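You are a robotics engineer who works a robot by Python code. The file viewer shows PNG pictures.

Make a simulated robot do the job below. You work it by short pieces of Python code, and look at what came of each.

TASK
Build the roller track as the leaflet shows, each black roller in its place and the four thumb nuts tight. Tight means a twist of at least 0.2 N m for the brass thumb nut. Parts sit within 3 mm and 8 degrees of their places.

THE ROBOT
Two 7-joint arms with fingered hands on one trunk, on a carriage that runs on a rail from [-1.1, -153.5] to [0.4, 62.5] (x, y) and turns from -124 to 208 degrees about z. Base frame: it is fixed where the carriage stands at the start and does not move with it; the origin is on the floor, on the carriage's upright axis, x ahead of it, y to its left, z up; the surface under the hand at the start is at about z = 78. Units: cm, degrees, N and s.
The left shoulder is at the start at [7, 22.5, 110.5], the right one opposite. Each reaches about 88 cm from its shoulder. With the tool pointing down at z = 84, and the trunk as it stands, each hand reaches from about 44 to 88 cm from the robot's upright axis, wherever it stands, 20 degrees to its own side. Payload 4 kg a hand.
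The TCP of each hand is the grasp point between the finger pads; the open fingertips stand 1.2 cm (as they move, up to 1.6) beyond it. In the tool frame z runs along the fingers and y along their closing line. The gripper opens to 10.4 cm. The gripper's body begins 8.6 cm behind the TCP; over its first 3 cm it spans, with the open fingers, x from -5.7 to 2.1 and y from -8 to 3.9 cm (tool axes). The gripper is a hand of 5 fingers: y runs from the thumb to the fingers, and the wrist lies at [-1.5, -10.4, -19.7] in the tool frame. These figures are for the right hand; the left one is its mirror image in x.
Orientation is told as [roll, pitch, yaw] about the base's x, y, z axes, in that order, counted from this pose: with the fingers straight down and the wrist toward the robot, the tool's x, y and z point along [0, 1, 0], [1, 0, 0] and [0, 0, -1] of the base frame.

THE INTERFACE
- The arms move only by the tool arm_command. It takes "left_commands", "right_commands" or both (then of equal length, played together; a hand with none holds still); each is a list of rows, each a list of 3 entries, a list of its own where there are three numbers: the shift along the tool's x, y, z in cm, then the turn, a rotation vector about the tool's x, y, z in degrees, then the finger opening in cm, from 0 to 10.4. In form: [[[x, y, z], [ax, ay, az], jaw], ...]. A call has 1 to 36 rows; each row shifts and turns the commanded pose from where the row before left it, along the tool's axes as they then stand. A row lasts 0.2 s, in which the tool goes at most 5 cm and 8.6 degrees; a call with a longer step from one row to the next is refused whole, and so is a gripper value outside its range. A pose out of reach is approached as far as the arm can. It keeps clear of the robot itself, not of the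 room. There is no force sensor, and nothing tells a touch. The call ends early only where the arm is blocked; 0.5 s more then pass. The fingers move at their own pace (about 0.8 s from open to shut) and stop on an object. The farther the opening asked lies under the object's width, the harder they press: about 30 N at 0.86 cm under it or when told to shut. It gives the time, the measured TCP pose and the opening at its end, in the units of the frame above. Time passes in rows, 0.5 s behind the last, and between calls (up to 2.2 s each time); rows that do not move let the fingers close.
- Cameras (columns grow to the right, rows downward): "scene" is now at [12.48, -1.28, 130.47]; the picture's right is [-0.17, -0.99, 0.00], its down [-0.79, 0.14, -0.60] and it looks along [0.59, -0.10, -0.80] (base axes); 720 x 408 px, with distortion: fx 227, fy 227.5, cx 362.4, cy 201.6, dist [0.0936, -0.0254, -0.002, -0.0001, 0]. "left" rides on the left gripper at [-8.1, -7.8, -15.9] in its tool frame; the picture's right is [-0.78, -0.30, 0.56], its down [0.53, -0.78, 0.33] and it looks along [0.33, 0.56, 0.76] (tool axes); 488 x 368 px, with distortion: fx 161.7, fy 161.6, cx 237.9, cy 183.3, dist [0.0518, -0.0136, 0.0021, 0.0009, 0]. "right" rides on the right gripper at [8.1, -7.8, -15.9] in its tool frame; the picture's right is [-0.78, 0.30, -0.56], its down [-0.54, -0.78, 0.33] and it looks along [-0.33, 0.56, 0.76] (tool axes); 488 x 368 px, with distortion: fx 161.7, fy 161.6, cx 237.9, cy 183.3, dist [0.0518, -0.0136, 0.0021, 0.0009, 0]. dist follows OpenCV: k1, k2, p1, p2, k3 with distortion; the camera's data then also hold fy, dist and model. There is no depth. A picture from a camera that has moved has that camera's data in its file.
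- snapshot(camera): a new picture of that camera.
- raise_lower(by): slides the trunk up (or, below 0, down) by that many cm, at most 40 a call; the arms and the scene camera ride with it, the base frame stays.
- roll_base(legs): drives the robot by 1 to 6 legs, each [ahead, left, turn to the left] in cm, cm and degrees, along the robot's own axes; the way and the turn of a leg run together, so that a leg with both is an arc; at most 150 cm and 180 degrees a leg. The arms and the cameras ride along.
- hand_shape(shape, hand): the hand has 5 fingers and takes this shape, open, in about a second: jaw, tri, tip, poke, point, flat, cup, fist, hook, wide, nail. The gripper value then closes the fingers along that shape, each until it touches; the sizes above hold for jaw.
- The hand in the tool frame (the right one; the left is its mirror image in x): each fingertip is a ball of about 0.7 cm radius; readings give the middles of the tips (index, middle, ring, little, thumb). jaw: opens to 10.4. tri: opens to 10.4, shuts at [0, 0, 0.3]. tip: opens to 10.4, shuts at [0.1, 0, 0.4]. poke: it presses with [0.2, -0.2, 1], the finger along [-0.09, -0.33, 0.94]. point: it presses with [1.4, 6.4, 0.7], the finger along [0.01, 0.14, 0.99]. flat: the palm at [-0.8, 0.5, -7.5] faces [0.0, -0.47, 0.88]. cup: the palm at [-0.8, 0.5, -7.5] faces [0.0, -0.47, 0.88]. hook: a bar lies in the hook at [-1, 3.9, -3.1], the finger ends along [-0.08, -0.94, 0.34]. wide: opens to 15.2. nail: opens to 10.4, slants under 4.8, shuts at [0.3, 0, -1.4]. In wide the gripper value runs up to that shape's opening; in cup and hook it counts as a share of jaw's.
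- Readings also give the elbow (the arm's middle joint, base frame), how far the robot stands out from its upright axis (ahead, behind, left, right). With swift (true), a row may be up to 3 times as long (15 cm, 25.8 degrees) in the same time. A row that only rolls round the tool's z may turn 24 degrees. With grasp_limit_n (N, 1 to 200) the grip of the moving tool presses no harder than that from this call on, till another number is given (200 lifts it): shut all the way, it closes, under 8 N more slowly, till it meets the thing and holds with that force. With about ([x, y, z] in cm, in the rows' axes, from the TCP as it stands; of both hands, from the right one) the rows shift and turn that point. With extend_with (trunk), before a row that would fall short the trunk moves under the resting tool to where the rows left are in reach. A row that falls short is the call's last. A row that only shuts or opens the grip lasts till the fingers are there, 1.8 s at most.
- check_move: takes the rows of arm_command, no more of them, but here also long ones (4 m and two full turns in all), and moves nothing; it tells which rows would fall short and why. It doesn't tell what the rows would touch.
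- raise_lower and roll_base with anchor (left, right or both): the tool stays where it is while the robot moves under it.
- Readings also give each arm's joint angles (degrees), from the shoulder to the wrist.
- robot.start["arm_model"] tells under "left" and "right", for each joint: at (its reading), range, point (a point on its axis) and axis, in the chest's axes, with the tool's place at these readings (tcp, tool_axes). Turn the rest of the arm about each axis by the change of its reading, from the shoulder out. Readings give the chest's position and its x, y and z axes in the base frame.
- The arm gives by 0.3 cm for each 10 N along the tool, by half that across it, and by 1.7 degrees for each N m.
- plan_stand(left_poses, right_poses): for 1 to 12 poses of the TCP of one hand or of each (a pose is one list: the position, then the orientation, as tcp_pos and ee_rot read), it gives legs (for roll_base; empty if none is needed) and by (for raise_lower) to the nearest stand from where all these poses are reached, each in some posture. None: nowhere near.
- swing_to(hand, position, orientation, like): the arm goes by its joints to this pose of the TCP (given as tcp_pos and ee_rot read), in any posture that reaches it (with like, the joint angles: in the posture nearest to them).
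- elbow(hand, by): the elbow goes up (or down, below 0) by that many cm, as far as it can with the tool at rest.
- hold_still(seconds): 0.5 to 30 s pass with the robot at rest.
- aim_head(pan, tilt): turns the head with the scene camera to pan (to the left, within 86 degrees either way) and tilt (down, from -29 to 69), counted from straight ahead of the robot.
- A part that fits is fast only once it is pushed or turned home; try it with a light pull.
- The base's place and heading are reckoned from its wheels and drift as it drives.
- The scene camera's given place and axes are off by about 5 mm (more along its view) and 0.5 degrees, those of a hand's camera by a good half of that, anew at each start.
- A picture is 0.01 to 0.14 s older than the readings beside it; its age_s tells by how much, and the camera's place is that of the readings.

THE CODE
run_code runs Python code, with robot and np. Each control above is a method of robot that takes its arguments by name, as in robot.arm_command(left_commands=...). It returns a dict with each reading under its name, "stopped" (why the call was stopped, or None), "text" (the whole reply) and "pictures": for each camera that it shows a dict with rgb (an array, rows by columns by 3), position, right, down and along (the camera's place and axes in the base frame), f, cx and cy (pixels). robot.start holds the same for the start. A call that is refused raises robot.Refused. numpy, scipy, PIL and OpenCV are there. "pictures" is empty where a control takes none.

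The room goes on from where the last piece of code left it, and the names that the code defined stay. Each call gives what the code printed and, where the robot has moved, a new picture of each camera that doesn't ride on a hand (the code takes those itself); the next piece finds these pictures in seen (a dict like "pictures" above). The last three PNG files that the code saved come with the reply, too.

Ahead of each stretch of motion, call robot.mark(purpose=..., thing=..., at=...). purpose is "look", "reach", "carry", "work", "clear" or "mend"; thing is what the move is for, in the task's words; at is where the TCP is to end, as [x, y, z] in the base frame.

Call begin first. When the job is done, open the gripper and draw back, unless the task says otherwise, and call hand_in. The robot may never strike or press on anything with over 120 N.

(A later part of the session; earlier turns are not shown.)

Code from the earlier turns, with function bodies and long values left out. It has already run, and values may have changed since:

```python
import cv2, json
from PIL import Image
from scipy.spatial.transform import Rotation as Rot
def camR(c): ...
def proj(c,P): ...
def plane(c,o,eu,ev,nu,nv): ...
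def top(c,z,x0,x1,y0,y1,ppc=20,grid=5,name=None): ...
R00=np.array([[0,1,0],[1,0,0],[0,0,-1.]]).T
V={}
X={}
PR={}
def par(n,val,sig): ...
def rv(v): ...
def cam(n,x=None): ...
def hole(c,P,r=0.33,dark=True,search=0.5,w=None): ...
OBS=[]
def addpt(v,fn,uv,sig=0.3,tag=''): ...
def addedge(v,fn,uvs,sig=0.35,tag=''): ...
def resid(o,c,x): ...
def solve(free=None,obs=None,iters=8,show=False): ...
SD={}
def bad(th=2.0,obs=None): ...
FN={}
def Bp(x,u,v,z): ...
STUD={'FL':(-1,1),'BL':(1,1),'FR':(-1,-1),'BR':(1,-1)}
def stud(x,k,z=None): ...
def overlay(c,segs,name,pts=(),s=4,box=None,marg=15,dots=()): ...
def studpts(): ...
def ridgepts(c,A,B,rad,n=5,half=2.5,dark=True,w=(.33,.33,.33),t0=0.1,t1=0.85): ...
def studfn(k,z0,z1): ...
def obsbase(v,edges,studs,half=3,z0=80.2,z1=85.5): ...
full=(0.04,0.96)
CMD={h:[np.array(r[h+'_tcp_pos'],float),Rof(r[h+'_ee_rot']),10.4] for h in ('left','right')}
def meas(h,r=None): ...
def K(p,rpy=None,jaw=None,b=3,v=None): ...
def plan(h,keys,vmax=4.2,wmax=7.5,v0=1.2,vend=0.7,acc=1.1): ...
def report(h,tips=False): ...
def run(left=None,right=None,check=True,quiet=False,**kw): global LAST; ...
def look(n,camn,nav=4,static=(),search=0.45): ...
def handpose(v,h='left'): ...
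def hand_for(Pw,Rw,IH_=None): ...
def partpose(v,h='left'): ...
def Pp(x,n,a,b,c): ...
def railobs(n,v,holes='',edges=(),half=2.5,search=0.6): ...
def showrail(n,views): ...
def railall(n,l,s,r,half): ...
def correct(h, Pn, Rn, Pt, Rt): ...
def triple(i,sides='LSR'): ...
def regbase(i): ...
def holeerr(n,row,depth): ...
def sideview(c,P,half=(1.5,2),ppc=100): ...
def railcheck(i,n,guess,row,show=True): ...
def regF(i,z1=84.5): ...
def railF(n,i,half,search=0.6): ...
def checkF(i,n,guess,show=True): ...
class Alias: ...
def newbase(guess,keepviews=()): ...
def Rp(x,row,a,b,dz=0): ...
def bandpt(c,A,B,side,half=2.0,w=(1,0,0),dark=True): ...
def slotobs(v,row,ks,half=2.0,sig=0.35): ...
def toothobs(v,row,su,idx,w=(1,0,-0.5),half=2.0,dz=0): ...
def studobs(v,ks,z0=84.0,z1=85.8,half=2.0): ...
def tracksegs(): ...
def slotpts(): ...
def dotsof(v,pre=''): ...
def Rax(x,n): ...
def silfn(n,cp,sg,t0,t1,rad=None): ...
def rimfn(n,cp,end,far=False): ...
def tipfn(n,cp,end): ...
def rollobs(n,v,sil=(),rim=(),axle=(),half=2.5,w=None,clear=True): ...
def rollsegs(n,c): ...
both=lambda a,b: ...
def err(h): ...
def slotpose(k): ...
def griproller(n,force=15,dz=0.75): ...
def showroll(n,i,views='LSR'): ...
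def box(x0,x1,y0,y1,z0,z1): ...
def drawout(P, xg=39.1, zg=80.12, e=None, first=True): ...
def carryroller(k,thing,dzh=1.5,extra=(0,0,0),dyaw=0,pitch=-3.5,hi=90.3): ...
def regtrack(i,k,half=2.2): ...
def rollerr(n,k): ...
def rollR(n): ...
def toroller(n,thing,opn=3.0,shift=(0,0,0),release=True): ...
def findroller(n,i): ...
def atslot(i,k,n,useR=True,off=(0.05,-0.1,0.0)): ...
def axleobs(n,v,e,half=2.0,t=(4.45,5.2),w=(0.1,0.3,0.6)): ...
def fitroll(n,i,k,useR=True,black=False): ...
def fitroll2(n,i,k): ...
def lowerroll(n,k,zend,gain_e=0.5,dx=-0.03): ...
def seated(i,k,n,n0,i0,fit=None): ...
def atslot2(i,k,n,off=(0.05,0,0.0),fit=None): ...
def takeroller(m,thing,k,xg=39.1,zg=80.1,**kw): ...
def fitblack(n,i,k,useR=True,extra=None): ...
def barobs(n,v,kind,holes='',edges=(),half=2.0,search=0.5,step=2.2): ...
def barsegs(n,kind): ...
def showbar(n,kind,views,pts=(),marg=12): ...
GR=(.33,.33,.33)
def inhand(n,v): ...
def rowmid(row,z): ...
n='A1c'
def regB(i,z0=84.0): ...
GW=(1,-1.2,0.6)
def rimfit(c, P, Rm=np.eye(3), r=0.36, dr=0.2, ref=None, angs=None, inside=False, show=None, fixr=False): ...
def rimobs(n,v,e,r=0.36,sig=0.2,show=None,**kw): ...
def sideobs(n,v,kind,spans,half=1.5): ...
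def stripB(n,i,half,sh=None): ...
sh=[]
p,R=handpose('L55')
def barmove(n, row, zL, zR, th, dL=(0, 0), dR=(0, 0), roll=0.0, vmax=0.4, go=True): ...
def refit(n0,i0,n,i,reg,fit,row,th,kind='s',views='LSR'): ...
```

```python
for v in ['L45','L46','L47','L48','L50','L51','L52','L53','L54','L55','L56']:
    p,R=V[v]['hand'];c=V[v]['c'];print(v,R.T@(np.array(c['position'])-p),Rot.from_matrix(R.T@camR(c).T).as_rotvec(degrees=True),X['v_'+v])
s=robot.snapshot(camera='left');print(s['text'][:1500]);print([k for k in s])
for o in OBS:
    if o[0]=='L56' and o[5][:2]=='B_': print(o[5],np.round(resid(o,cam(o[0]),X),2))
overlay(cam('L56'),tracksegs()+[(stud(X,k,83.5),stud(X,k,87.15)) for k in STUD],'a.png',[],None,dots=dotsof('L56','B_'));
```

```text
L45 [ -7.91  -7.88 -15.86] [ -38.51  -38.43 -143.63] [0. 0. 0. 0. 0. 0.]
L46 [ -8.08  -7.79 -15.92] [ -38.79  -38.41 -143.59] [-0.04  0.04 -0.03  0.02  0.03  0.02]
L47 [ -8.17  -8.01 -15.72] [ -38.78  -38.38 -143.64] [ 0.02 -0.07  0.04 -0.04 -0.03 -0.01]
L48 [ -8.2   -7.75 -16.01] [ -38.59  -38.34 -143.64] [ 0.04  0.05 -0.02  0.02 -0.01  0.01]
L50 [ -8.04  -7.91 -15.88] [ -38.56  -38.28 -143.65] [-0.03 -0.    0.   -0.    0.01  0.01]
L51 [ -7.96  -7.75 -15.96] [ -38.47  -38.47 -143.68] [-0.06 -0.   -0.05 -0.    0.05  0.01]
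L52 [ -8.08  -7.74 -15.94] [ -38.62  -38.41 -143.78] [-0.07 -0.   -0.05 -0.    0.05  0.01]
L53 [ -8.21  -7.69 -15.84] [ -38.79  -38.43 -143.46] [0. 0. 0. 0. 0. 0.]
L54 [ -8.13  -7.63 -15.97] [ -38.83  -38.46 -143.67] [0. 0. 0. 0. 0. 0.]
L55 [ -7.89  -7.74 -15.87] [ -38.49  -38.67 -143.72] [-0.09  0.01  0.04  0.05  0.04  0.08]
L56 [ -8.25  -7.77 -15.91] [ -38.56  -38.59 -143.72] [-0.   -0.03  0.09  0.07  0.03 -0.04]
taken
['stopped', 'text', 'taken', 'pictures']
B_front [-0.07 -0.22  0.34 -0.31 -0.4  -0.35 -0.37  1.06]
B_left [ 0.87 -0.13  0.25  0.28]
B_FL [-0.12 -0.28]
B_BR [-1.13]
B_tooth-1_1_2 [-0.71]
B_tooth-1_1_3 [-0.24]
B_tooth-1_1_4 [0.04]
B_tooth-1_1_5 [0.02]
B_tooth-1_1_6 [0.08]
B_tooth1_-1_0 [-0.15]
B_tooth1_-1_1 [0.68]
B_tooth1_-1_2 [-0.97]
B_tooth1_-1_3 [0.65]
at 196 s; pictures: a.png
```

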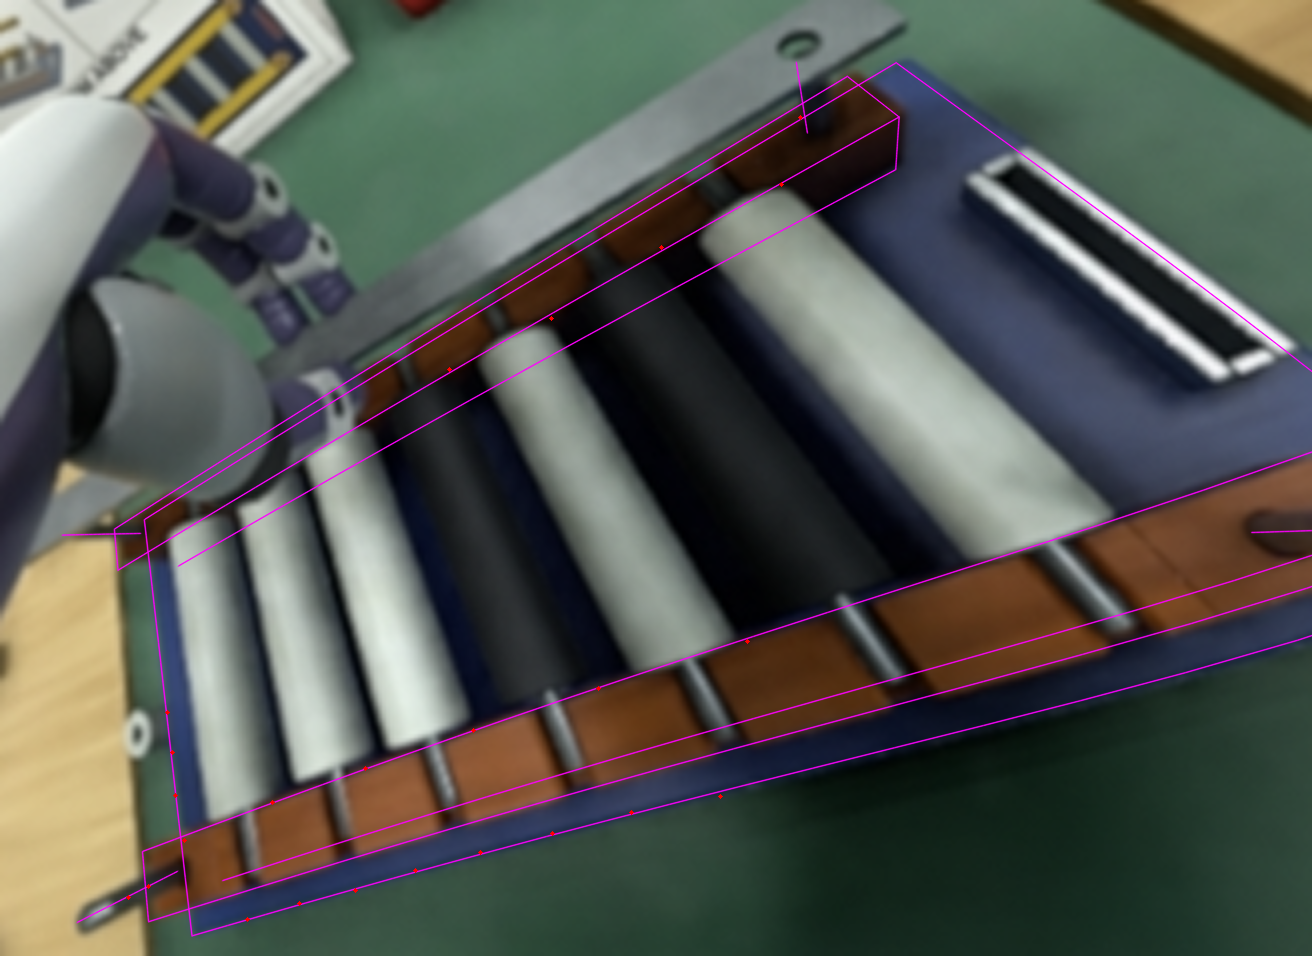

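```python
def addview(n,c,cam,stand=1):
    V[n]=dict(c=c,cam=cam,stand=stand);s=0.06 if cam=='scene' else 0.1
    PR['v_'+n]=(np.zeros(6),np.array([s,s,s,.1,.1,.1])); X['v_'+n]=np.zeros(6)
CAMT=np.array([-8.1,-7.8,-15.9])
def triple(i,sides='LSR'):
    for s,cn in (('L','left'),('S','scene'),('R','right')):
        if s in sides: look(s+str(i),cn)
    if 'L' in sides: fuseL('L%d'%i,meas('left'))
    if 'R' in sides: V['R%d'%i]['hand']=meas('right')
def fuseL(v,hm):
    # hand and camera readings carry independent noise: take the mean of both as the prior, and tie the hand rigidly to the camera
    p,R=hm;c0=np.array(V[v]['c']['position']);d=(p+R@CAMT)-c0
    V[v]['hand']=(p-d,R);PR['v_'+v]=(np.r_[d/2,0,0,0],np.array([.075,.075,.075,.1,.1,.1]));X['v_'+v]=PR['v_'+v][0].copy()
for v in ('L53','L54','L55','L56'): fuseL(v,V[v]['hand'])
cL=cam('L56')
top(cL,81.0,46,57,-47,-39,ppc=70,grid=1,name='a.png');top(cam('R56'),81.0,46,57,-47,-39,ppc=70,grid=1,name='b.png');top(cam('S56'),81.0,46,57,-47,-39,ppc=70,grid=1,name='c.png');
```

```text
at 196 s; pictures: a.png, b.png, c.png
```

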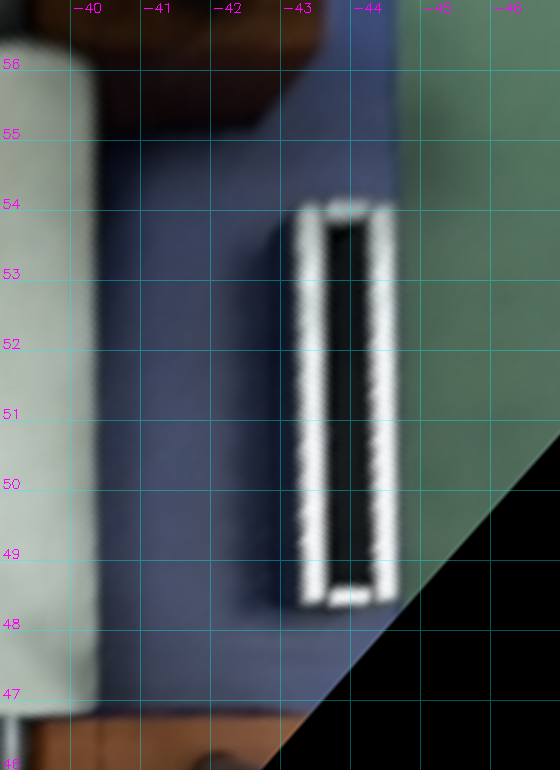

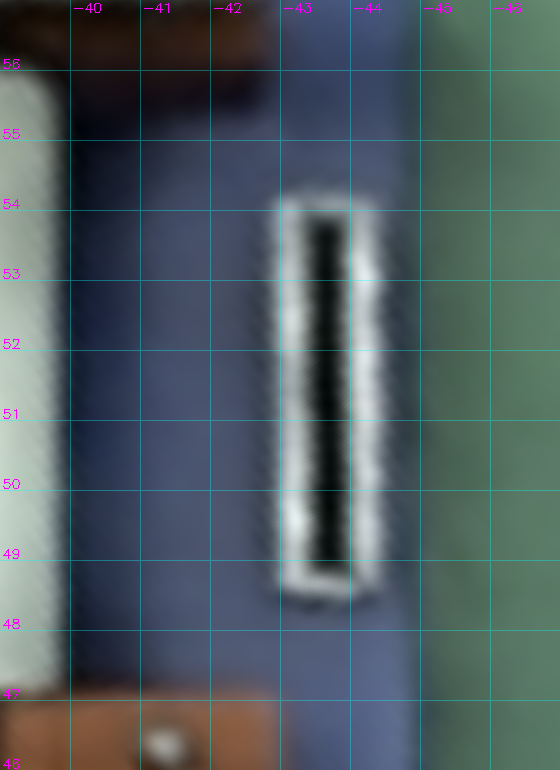

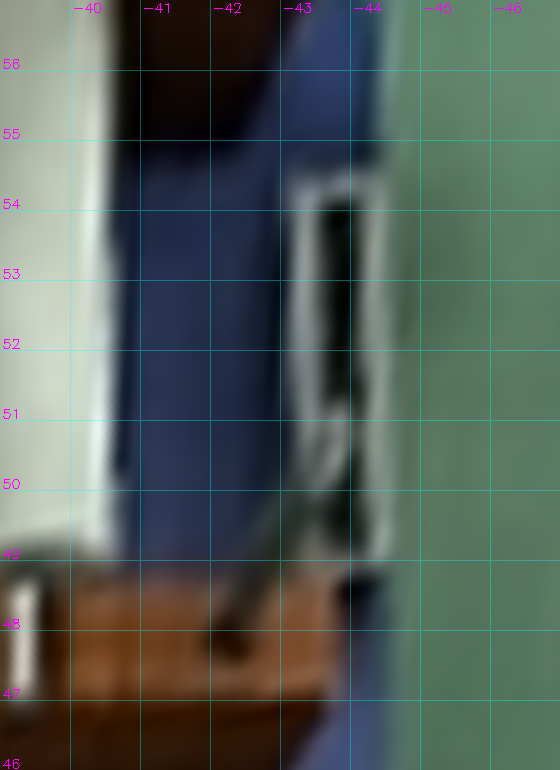

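```python
par('sock',[0.0,-15.95,81.5,2.73,0.5],[.3,.3,.5,.2,.1])
def sockobs(v,half=2.0,ends=(-1,1),span=(-2.2,2.2)):
    c=cam(v);S=lambda x,a,b:Bp(x,x['sock'][0]+a,x['sock'][1]+b,x['sock'][2])
    for sg in (1,-1):
        fn=(lambda sg:lambda x:(S(x,span[0],sg*x['sock'][4]),S(x,span[1],sg*x['sock'][4])))(sg)
        if V[v]['cam']=='left': addedge(v,fn,ridgepts(c,*fn(X),0.18,n=3,half=half,dark=False,t0=0,t1=1),0.3,'B_sock%d'%sg)
    if V[v]['cam']!='left':
        fn=lambda x:(S(x,span[0],0),S(x,span[1],0));addedge(v,fn,ridgepts(c,*fn(X),0.3,n=3,half=half,t0=0,t1=1),0.25,'B_sock0')
    for sg in ends:
        fn=(lambda sg:lambda x:(S(x,sg*x['sock'][3],-0.2),S(x,sg*x['sock'][3],0.2)))(sg)
        addedge(v,fn,ridgepts(c,*fn(X),0.12,n=1,half=half,dark=False,t0=0,t1=1),0.25,'B_socke%d'%sg)
def studR(v,k,z0,z1,half=2.5,n=2,w=(1,0,0),sig=0.2): addedge(v,studfn(k,z0,z1),ridgepts(cam(v),stud(X,k,z0),stud(X,k,z1),0.25,n=n,half=half,w=w,t0=0,t1=1),sig,'B_'+k)
def regB(i,z0=84.0,half=2.6,free=(),go=True):
    l,s,r_='L%d'%i,'S%d'%i,'R%d'%i
    OBS[:]=[o for o in OBS if not(o[0] in (l,s,r_) and o[5] in FN)]
    obsbase(l,dict(front=(0.05,0.5),left=(0.04,0.5),right=(0.8,0.95)),[],half)
    studobs(l,['FL'],z0,86.0);studR(l,'BR',z0-0.1,z0+0.9,half+0.6);studR(l,'FR',z0-0.1,z0+0.9,half+0.6,1)
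    toothobs(l,-1,1,range(2,7),half=2,w=(1,0,-1));sockobs(l,half)
    obsbase(s,dict(front=full,left=full),[],2);studobs(s,['FL','BL','BR','FR'],z0,85.9)
    toothobs(s,-1,-1,range(1,7),half=2);sockobs(s,1.5,(1,),(0.5,2.3))
    for kk in ('sp3','sp4','n3','n4'): addpt(s,FN[kk],hole(cam(s),FN[kk](X),search=0.4),0.35,kk)
    obsbase(r_,dict(front=(0.6,0.96),right=(0.02,0.25)),[],2);toothobs(r_,-1,1,[0,1],half=2);sockobs(r_,1.5)
    fn=lambda x:stud(x,'FR',87.15);addpt(r_,fn,hole(cam(r_),fn(X),r=0.25,dark=False,search=0.4,w=(0,.3,.7)),0.3,'B_FRtip')
    if go:
        solve(free=['v_'+v for v in (l,s,r_)]+list(free),obs=[o for o in OBS if o[0] in (l,s,r_) and (o[5][:2]=='B_' or o[5] in FN)])
        bad(obs=[o for o in OBS if o[0] in (l,s,r_) and o[5][:2]=='B_']);print([X['v_'+v] for v in (l,s,r_)])
vs=[s+str(i) for s in 'LSR' for i in (55,56)]
for it in range(2):
    regB(55,go=False);regB(56,go=False)
    solve(free=['v_'+v for v in vs]+['sock'],obs=[o for o in OBS if o[0] in vs and (o[5][:2]=='B_' or o[5] in FN)])
print(X['sock'],SD['sock'],[X['v_'+v] for v in vs]);bad(1.5,obs=[o for o in OBS if o[0] in vs and o[5][:2]=='B_'])
for n,i in (('A1c',55),('A1d',56)):
    for half in (2.2,1.5):
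        stripB(n,i,half);solve(free=[n],obs=[o for o in OBS if o[5].startswith(n+'_')])
    print(X[n],SD[n]);bad(1.5,obs=[o for o in OBS if o[5].startswith(n+'_')]);holeerr(n,'B',0.3);print('in hand',inhand(n,'L%d'%i)[0],Rot.from_matrix(inhand(n,'L%d'%i)[1]@R00).as_rotvec(degrees=True))
overlay(cam('L56'),tracksegs()+[(stud(X,k,83.5),stud(X,k,87.15)) for k in STUD],'a.png',[],None,dots=dotsof('L56','B_'));
```

```text
rms 1.07 n 186
rms 1.07 n 186
[  0.02 -15.89  81.54   2.69   0.49] [0.02 0.03 0.08 0.01 0.01] [array([-0.08,  0.  ,  0.07,  0.05,  0.11,  0.16]), array([0.04, 0.2 , 0.04, 0.01, 0.04, 0.12]), array([-0.  ,  0.  ,  0.01,  0.  , -0.01,  0.02]), array([ 0.  ,  0.  ,  0.  , -0.  , -0.01,  0.02]), array([ 0.01,  0.03, -0.01,  0.05, -0.01, -0.04]), array([ 0.02,  0.02, -0.01,  0.04, -0.02, -0.03])]
L55 B_FR [2.4]
rms 0.53 n 39
rms 0.52 n 39
[ 55.81 -27.52  88.39  -0.27  -0.11  -0.17] [0.06 0.03 0.07 0.42 1.4  0.29]
BL hole mouth - tip [-0.01  0.2   1.03]
BR hole mouth - tip [-0.38  0.19  1.16]
in hand [0.02 0.04 0.12] [ 2.39 -2.   -0.74]
rms 0.5 n 39
rms 0.48 n 39
[ 56.08 -27.55  88.01   0.91  -0.24   0.37] [0.05 0.03 0.07 0.41 1.25 0.28]
BL hole mouth - tip [0.14 0.17 0.92]
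BR hole mouth - tip [0.01 0.17 0.49]
in hand [0.03 0.05 0.17] [ 2.15 -1.88 -0.78]
at 196 s; pictures: a.png
```

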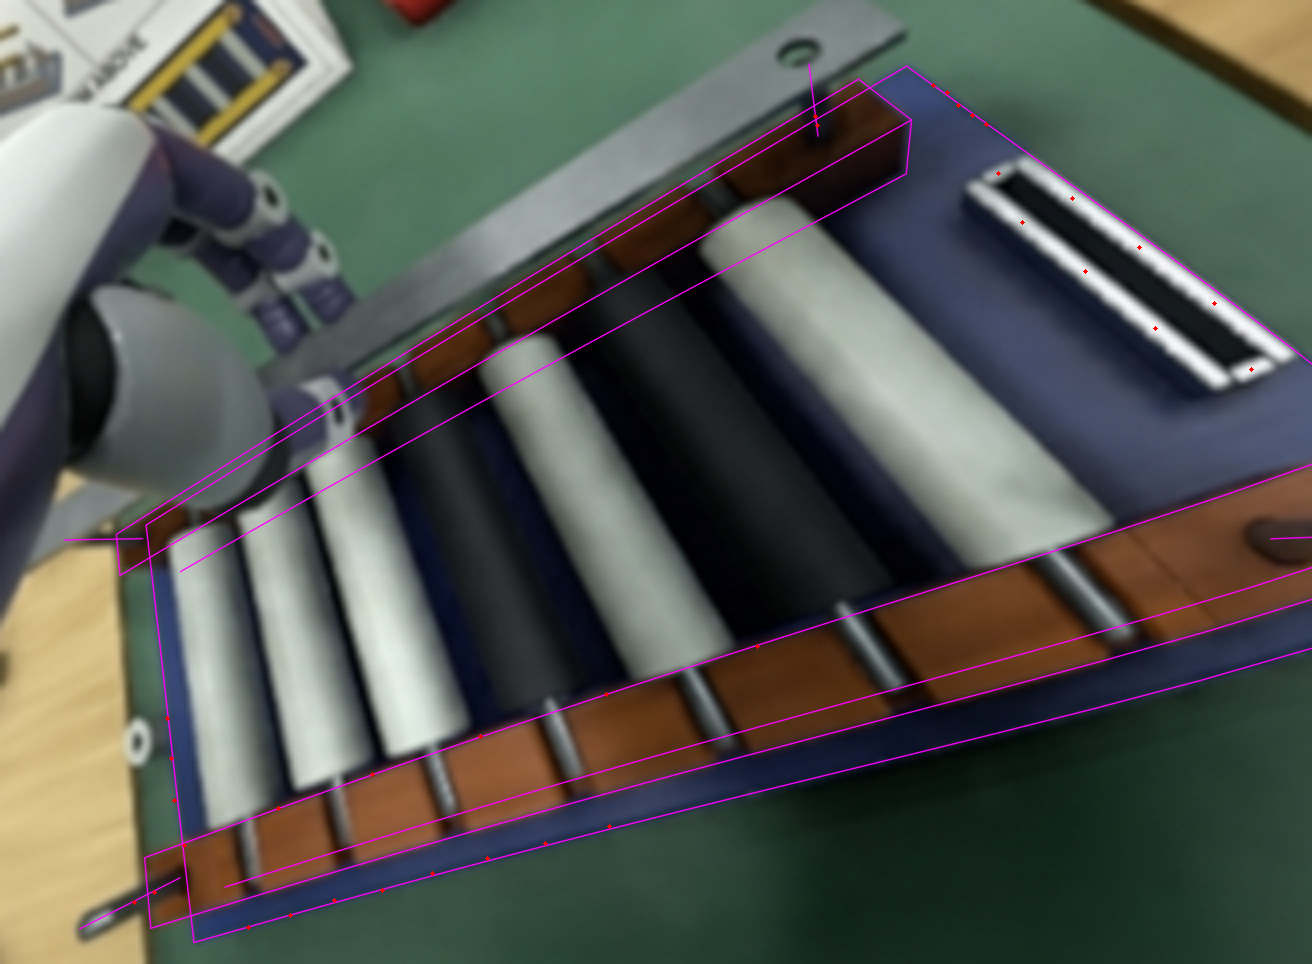

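```python
def regB(i,z0=84.0,half=2.6,free=(),go=True):
    l,s,r_='L%d'%i,'S%d'%i,'R%d'%i
    OBS[:]=[o for o in OBS if not(o[0] in (l,s,r_) and o[5] in FN)]
    for hf in (half,1.6):
        obsbase(l,dict(front=(0.05,0.5),left=(0.04,0.5),right=(0.8,0.95)),[],hf)
        studobs(l,['FL'],z0,86.0);studR(l,'BR',z0-0.1,z0+0.7,hf+0.4)
        toothobs(l,-1,1,range(2,7),half=2,w=(1,0,-1));sockobs(l,hf)
        obsbase(s,dict(front=full,left=full),[],2);studobs(s,['FL','BL','BR','FR'],z0,85.6)
        toothobs(s,-1,-1,range(1,7),half=2);sockobs(s,1.5,(1,),(0.5,2.3))
        obsbase(r_,dict(front=(0.6,0.96),right=(0.02,0.25)),[],2);toothobs(r_,-1,1,[0,1],half=2);sockobs(r_,1.5)
        fn=lambda x:stud(x,'FR',87.15);addpt(r_,fn,hole(cam(r_),fn(X),r=0.25,dark=False,search=0.4,w=(0,.3,.7)),0.3,'B_FRtip')
        solve(free=['v_'+v for v in (l,s,r_)]+list(free),obs=[o for o in OBS if o[0] in (l,s,r_) and o[5][:2]=='B_'])
    bad(obs=[o for o in OBS if o[0] in (l,s,r_) and o[5][:2]=='B_']);print([X['v_'+v] for v in (l,s,r_)])
barmove('A1d','B',87.4,86.85,0.3,vmax=0.3)
refit('A1d',56,'A1e',57,regB,stripB,'B',0.3)
```

```text
move [-0.07 -0.17 -0.58] [ 0.26 -0.    0.27]
left t 196.4 pos [ 56.03 -27.79  87.59] rpy [ 2.9 -3.   0. ] w 1.24 | err [0.17 0.19 0.02] [-0.45 -0.44 -0.09] | q [70, 12, -74, 100, 32, -98, 74] chest [-0.06, -24.34, 110.47] 
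left t 196.4 pos [ 56.03 -27.79  87.59] rpy [ 2.9 -3.   0. ] w 1.24 | err [0.17 0.19 0.02] [-0.45 -0.44 -0.09] | q [70, 12, -74, 100, 32, -98, 74] chest [-0.06, -24.34, 110.47] 
  tips [[-0.92, 1.24, 0.26], [0.86, 1.2, 0.37], [2.49, -0.51, -6.53], [3.69, -0.66, -6.95], [0.05, -1.33, 0.25]]
rms 0.6 n 85
rms 0.61 n 85
[array([ 0.01,  0.1 , -0.  ,  0.  ,  0.05,  0.09]), array([-0.  ,  0.  ,  0.01,  0.01, -0.01,  0.01]), array([-0.01, -0.06, -0.01, -0.06,  0.02, -0.06])]
predicted
BL hole mouth - tip [-0.04 -0.06  0.45]
BR hole mouth - tip [ 0.11 -0.06 -0.02]
rms 0.49 n 39
rms 0.49 n 39
[ 55.97 -27.8   87.49   0.24  -0.89   0.71] [0.05 0.03 0.07 0.42 1.25 0.29]
BL hole mouth - tip [-0.04 -0.09  0.25]
BR hole mouth - tip [-0.01 -0.09  0.14]
in hand [ 0.   -0.01  0.19]
at 196 s; pictures: scene, a.png, b.png, c.png
```

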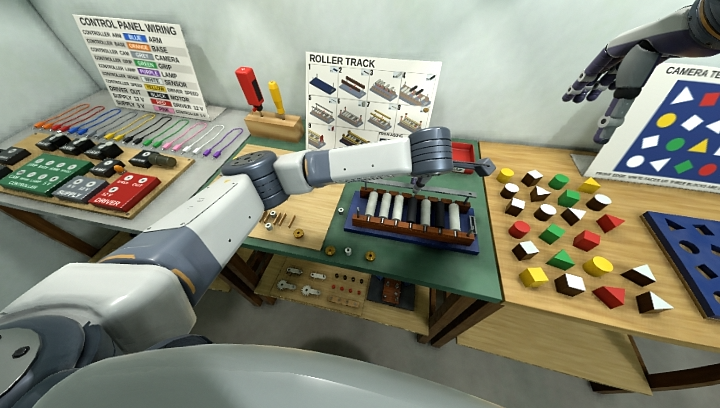

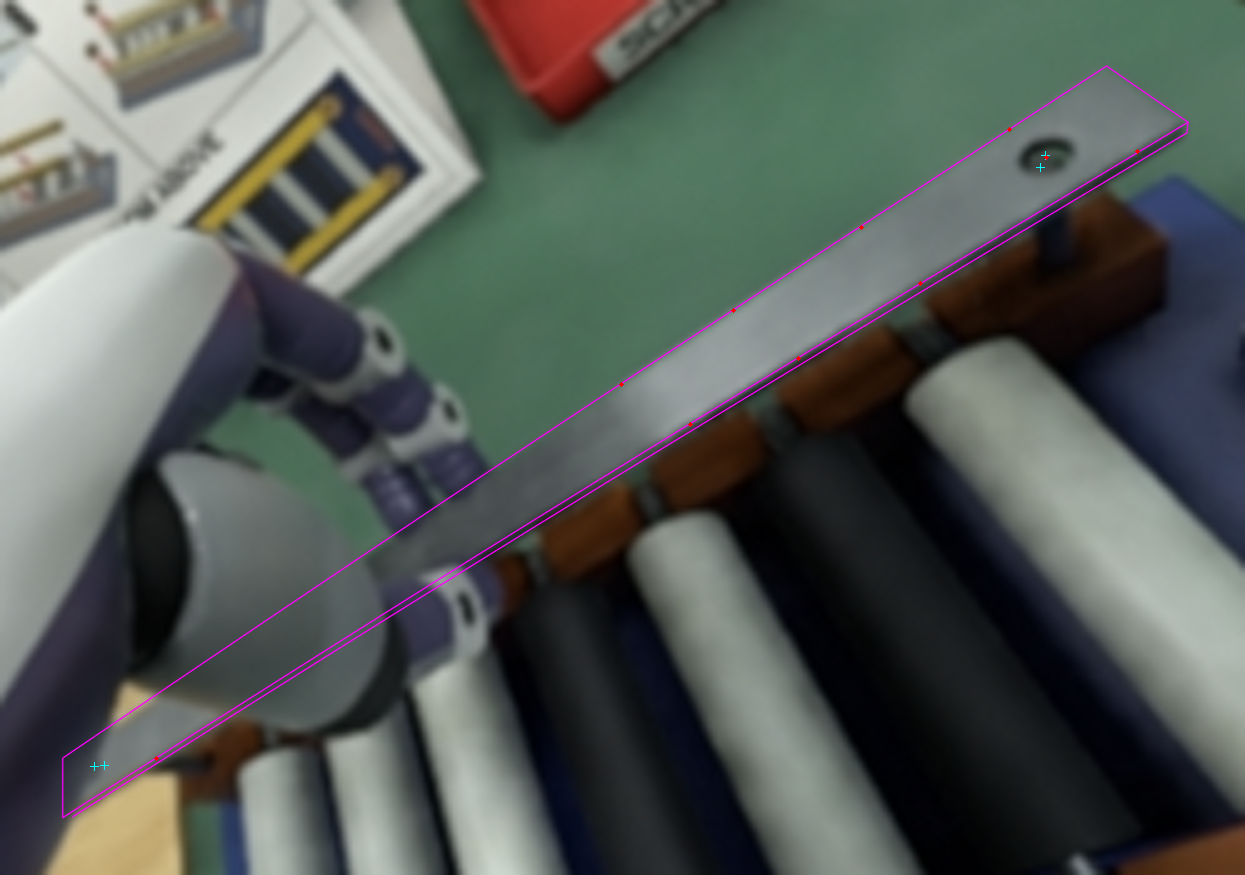

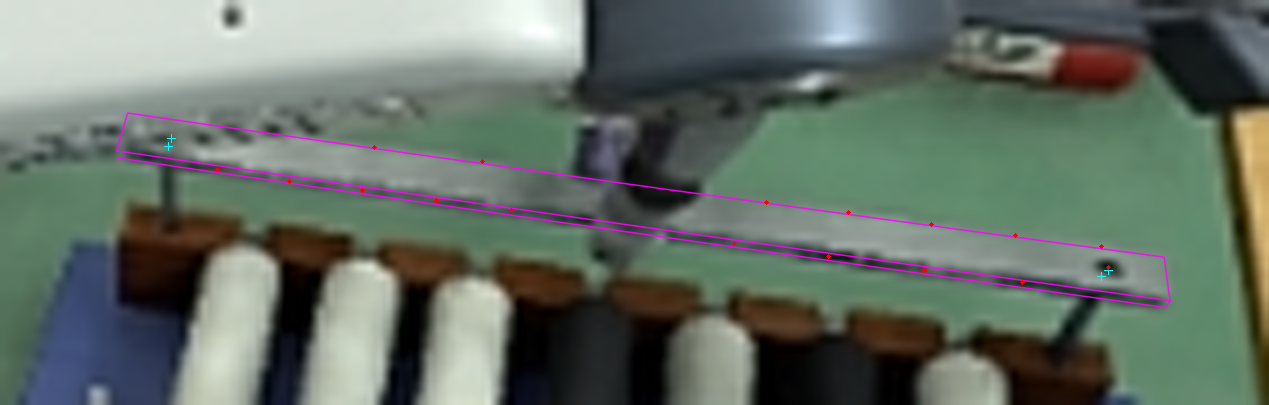

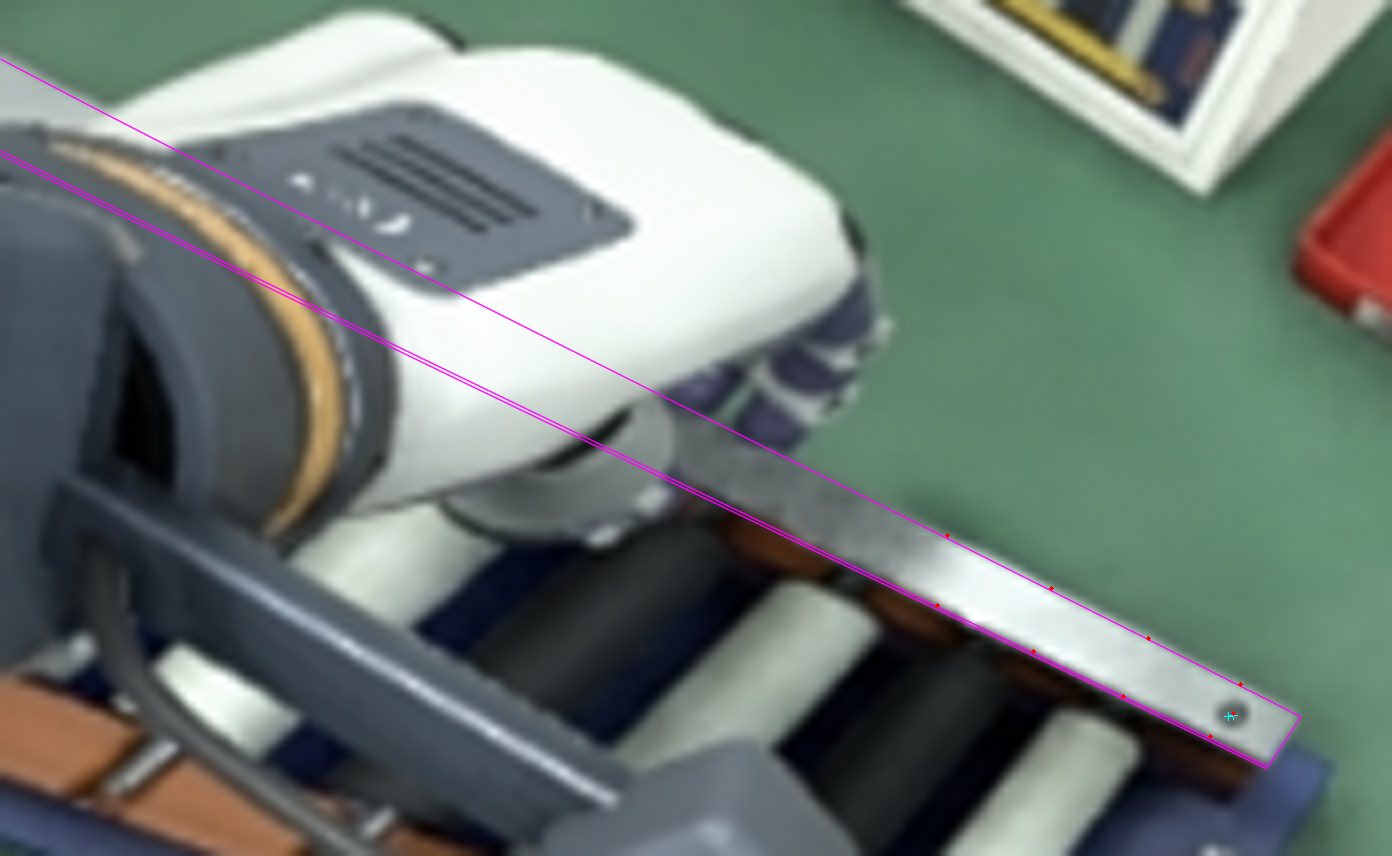

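```python
p0,R_=CMD['left'][0].copy(),CMD['left'][1]
run([(p0+[0.02,0.11,0],R_,0),(p0+[0.02,0.11,-0.2],R_,0),(p0+[0.02,0.11,-0.45],R_,0),(p0+[0.02,0.11,-0.7],R_,0)]);report('left',True)
refit('A1e',57,'A1f',58,regB,stripB,'B',0.3)
```

```text
left t 197.5 pos [ 55.89 -27.98  86.72] rpy [ 2.9 -2.8 -0.2] w 1.24 | err [ 0.01 -0.11 -0.15] [-0.45 -0.24 -0.29] | q [70, 12, -75, 99, 31, -98, 74] chest [-0.06, -24.33, 110.47] 
left t 197.5 pos [ 55.89 -27.98  86.72] rpy [ 2.9 -2.8 -0.2] w 1.24 | err [ 0.01 -0.11 -0.15] [-0.45 -0.24 -0.29] | q [70, 12, -75, 99, 31, -98, 74] chest [-0.06, -24.33, 110.47] 
  tips [[-0.92, 1.24, 0.26], [0.87, 1.27, 0.4], [2.49, -0.51, -6.53], [3.69, -0.66, -6.95], [0.05, -1.33, 0.25]]
rms 0.62 n 81
rms 1.04 n 83
L58 B_BR [1.4]
[array([ 0.01,  0.07, -0.11, -0.04,  0.01,  0.2 ]), array([-0.  ,  0.  ,  0.01,  0.01, -0.01,  0.01]), array([-0.01, -0.07, -0.01, -0.05,  0.02, -0.04])]
predicted
BL hole mouth - tip [-0.09 -0.1  -0.63]
BR hole mouth - tip [-0.1  -0.1  -0.72]
rms 0.68 n 30
rms 0.4 n 39
[ 55.94 -27.8   86.65   3.53  -0.88   0.79] [0.05 0.03 0.07 0.42 1.29 0.29]
BL hole mouth - tip [-0.1  -0.09  0.18]
BR hole mouth - tip [-0.02 -0.04 -1.48]
in hand [0.02 0.02 0.17]
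at 198 s; pictures: scene, a.png, b.png, c.png
```

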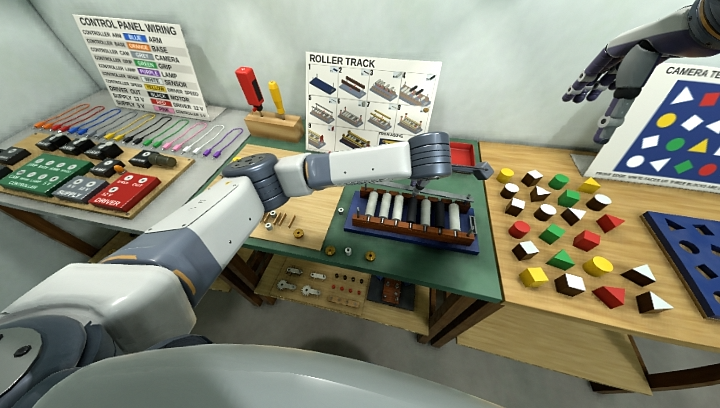

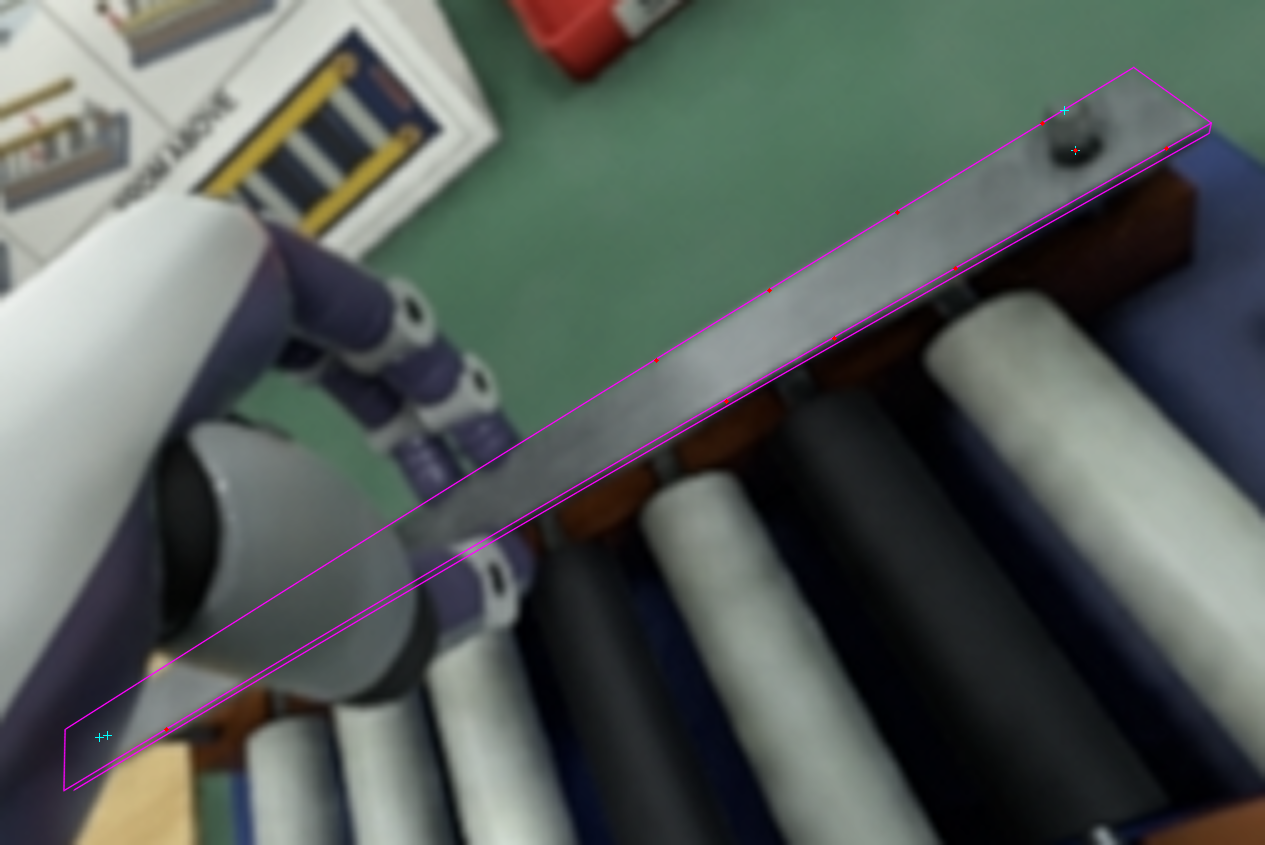

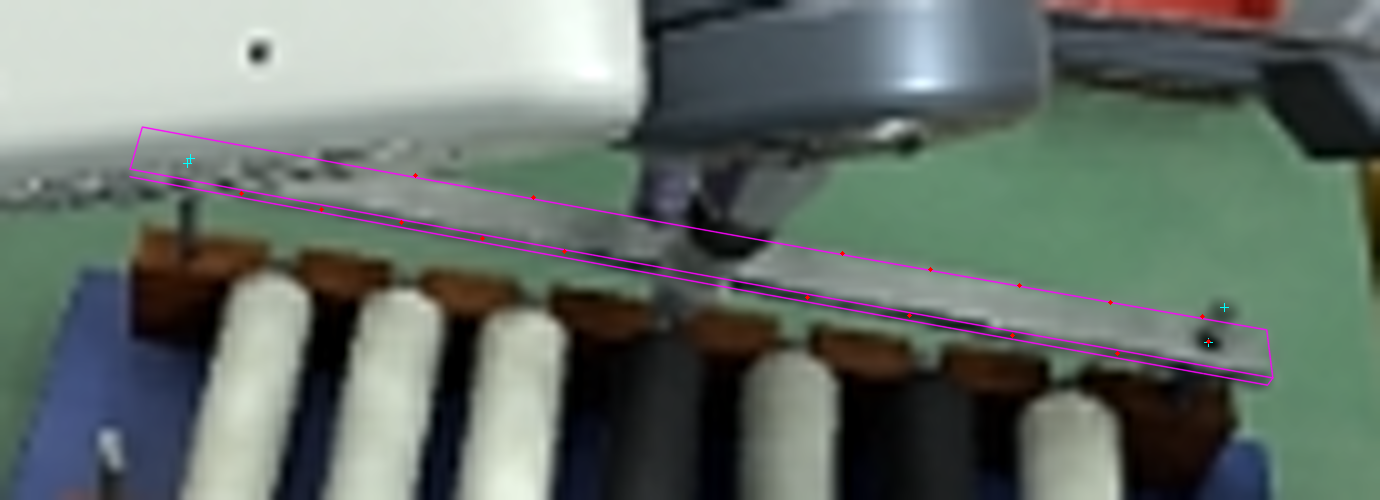

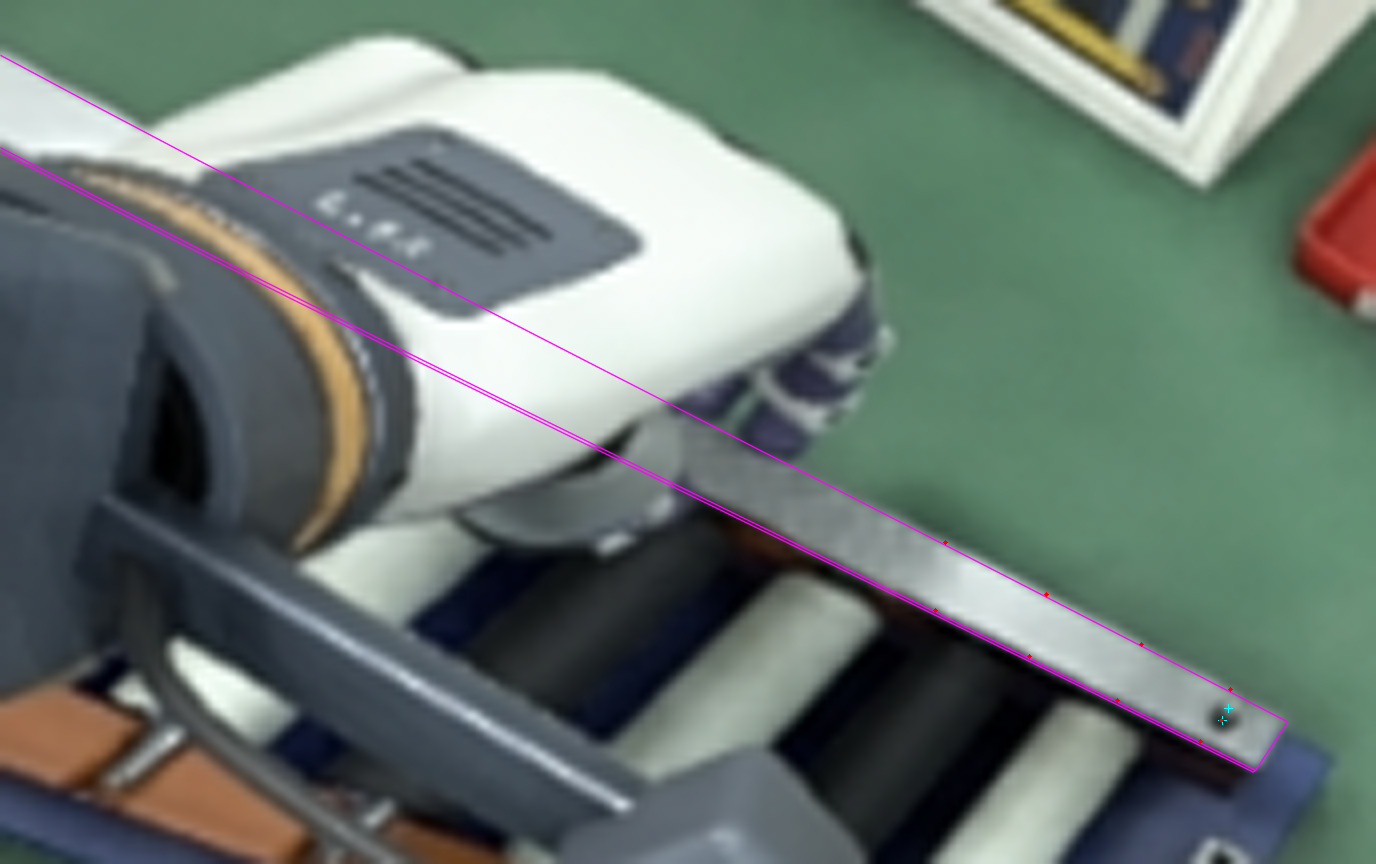

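```python
p0,R_=CMD['left'][0].copy(),CMD['left'][1]
A=p0+[0.05,0.12,0];R1=rv([-0.5,0,-0.22])@R_;R2=rv([-1.6,0,-0.22])@R_;R3=rv([-2.8,0,-0.22])@R_
run([(A,R1,0),(A+[0,0,-0.05],R2,0),(A+[0,0,-0.2],R3,0)],quiet=True);report('left',True)
refit('A1f',58,'A1g',59,regB,stripB,'B',0.3)
```

```text
left t 198.5 pos [ 56.05 -27.76  86.67] rpy [ 0.5 -2.9 -0.3] w 1.24 | err [ 0.12 -0.01 -0.  ] [-0.05 -0.34 -0.28] | q [69, 13, -74, 100, 31, -96, 74] chest [-0.06, -24.33, 110.47] 
  tips [[-0.92, 1.24, 0.26], [0.77, 1.16, 0.39], [2.49, -0.51, -6.53], [3.69, -0.66, -6.95], [0.05, -1.33, 0.25]]
rms 1.36 n 80
rms 0.73 n 79
[array([ 0.02,  0.04,  0.03, -0.03,  0.05,  0.14]), array([ 0.  ,  0.01,  0.01,  0.01, -0.02,  0.03]), array([-0.01, -0.07, -0.01, -0.06,  0.03, -0.04])]
predicted
BL hole mouth - tip [ 0.03 -0.   -0.54]
BR hole mouth - tip [-0.01  0.   -1.07]
rms 0.52 n 37
rms 0.49 n 39
[ 55.97 -27.74  86.58   3.06  -0.85   0.68] [0.05 0.03 0.07 0.42 1.3  0.28]
BL hole mouth - tip [-0.04 -0.03 -0.01]
BR hole mouth - tip [-0.02  0.01 -1.44]
in hand [-0.   -0.01  0.08]
at 198 s; pictures: scene, a.png, b.png, c.png
```

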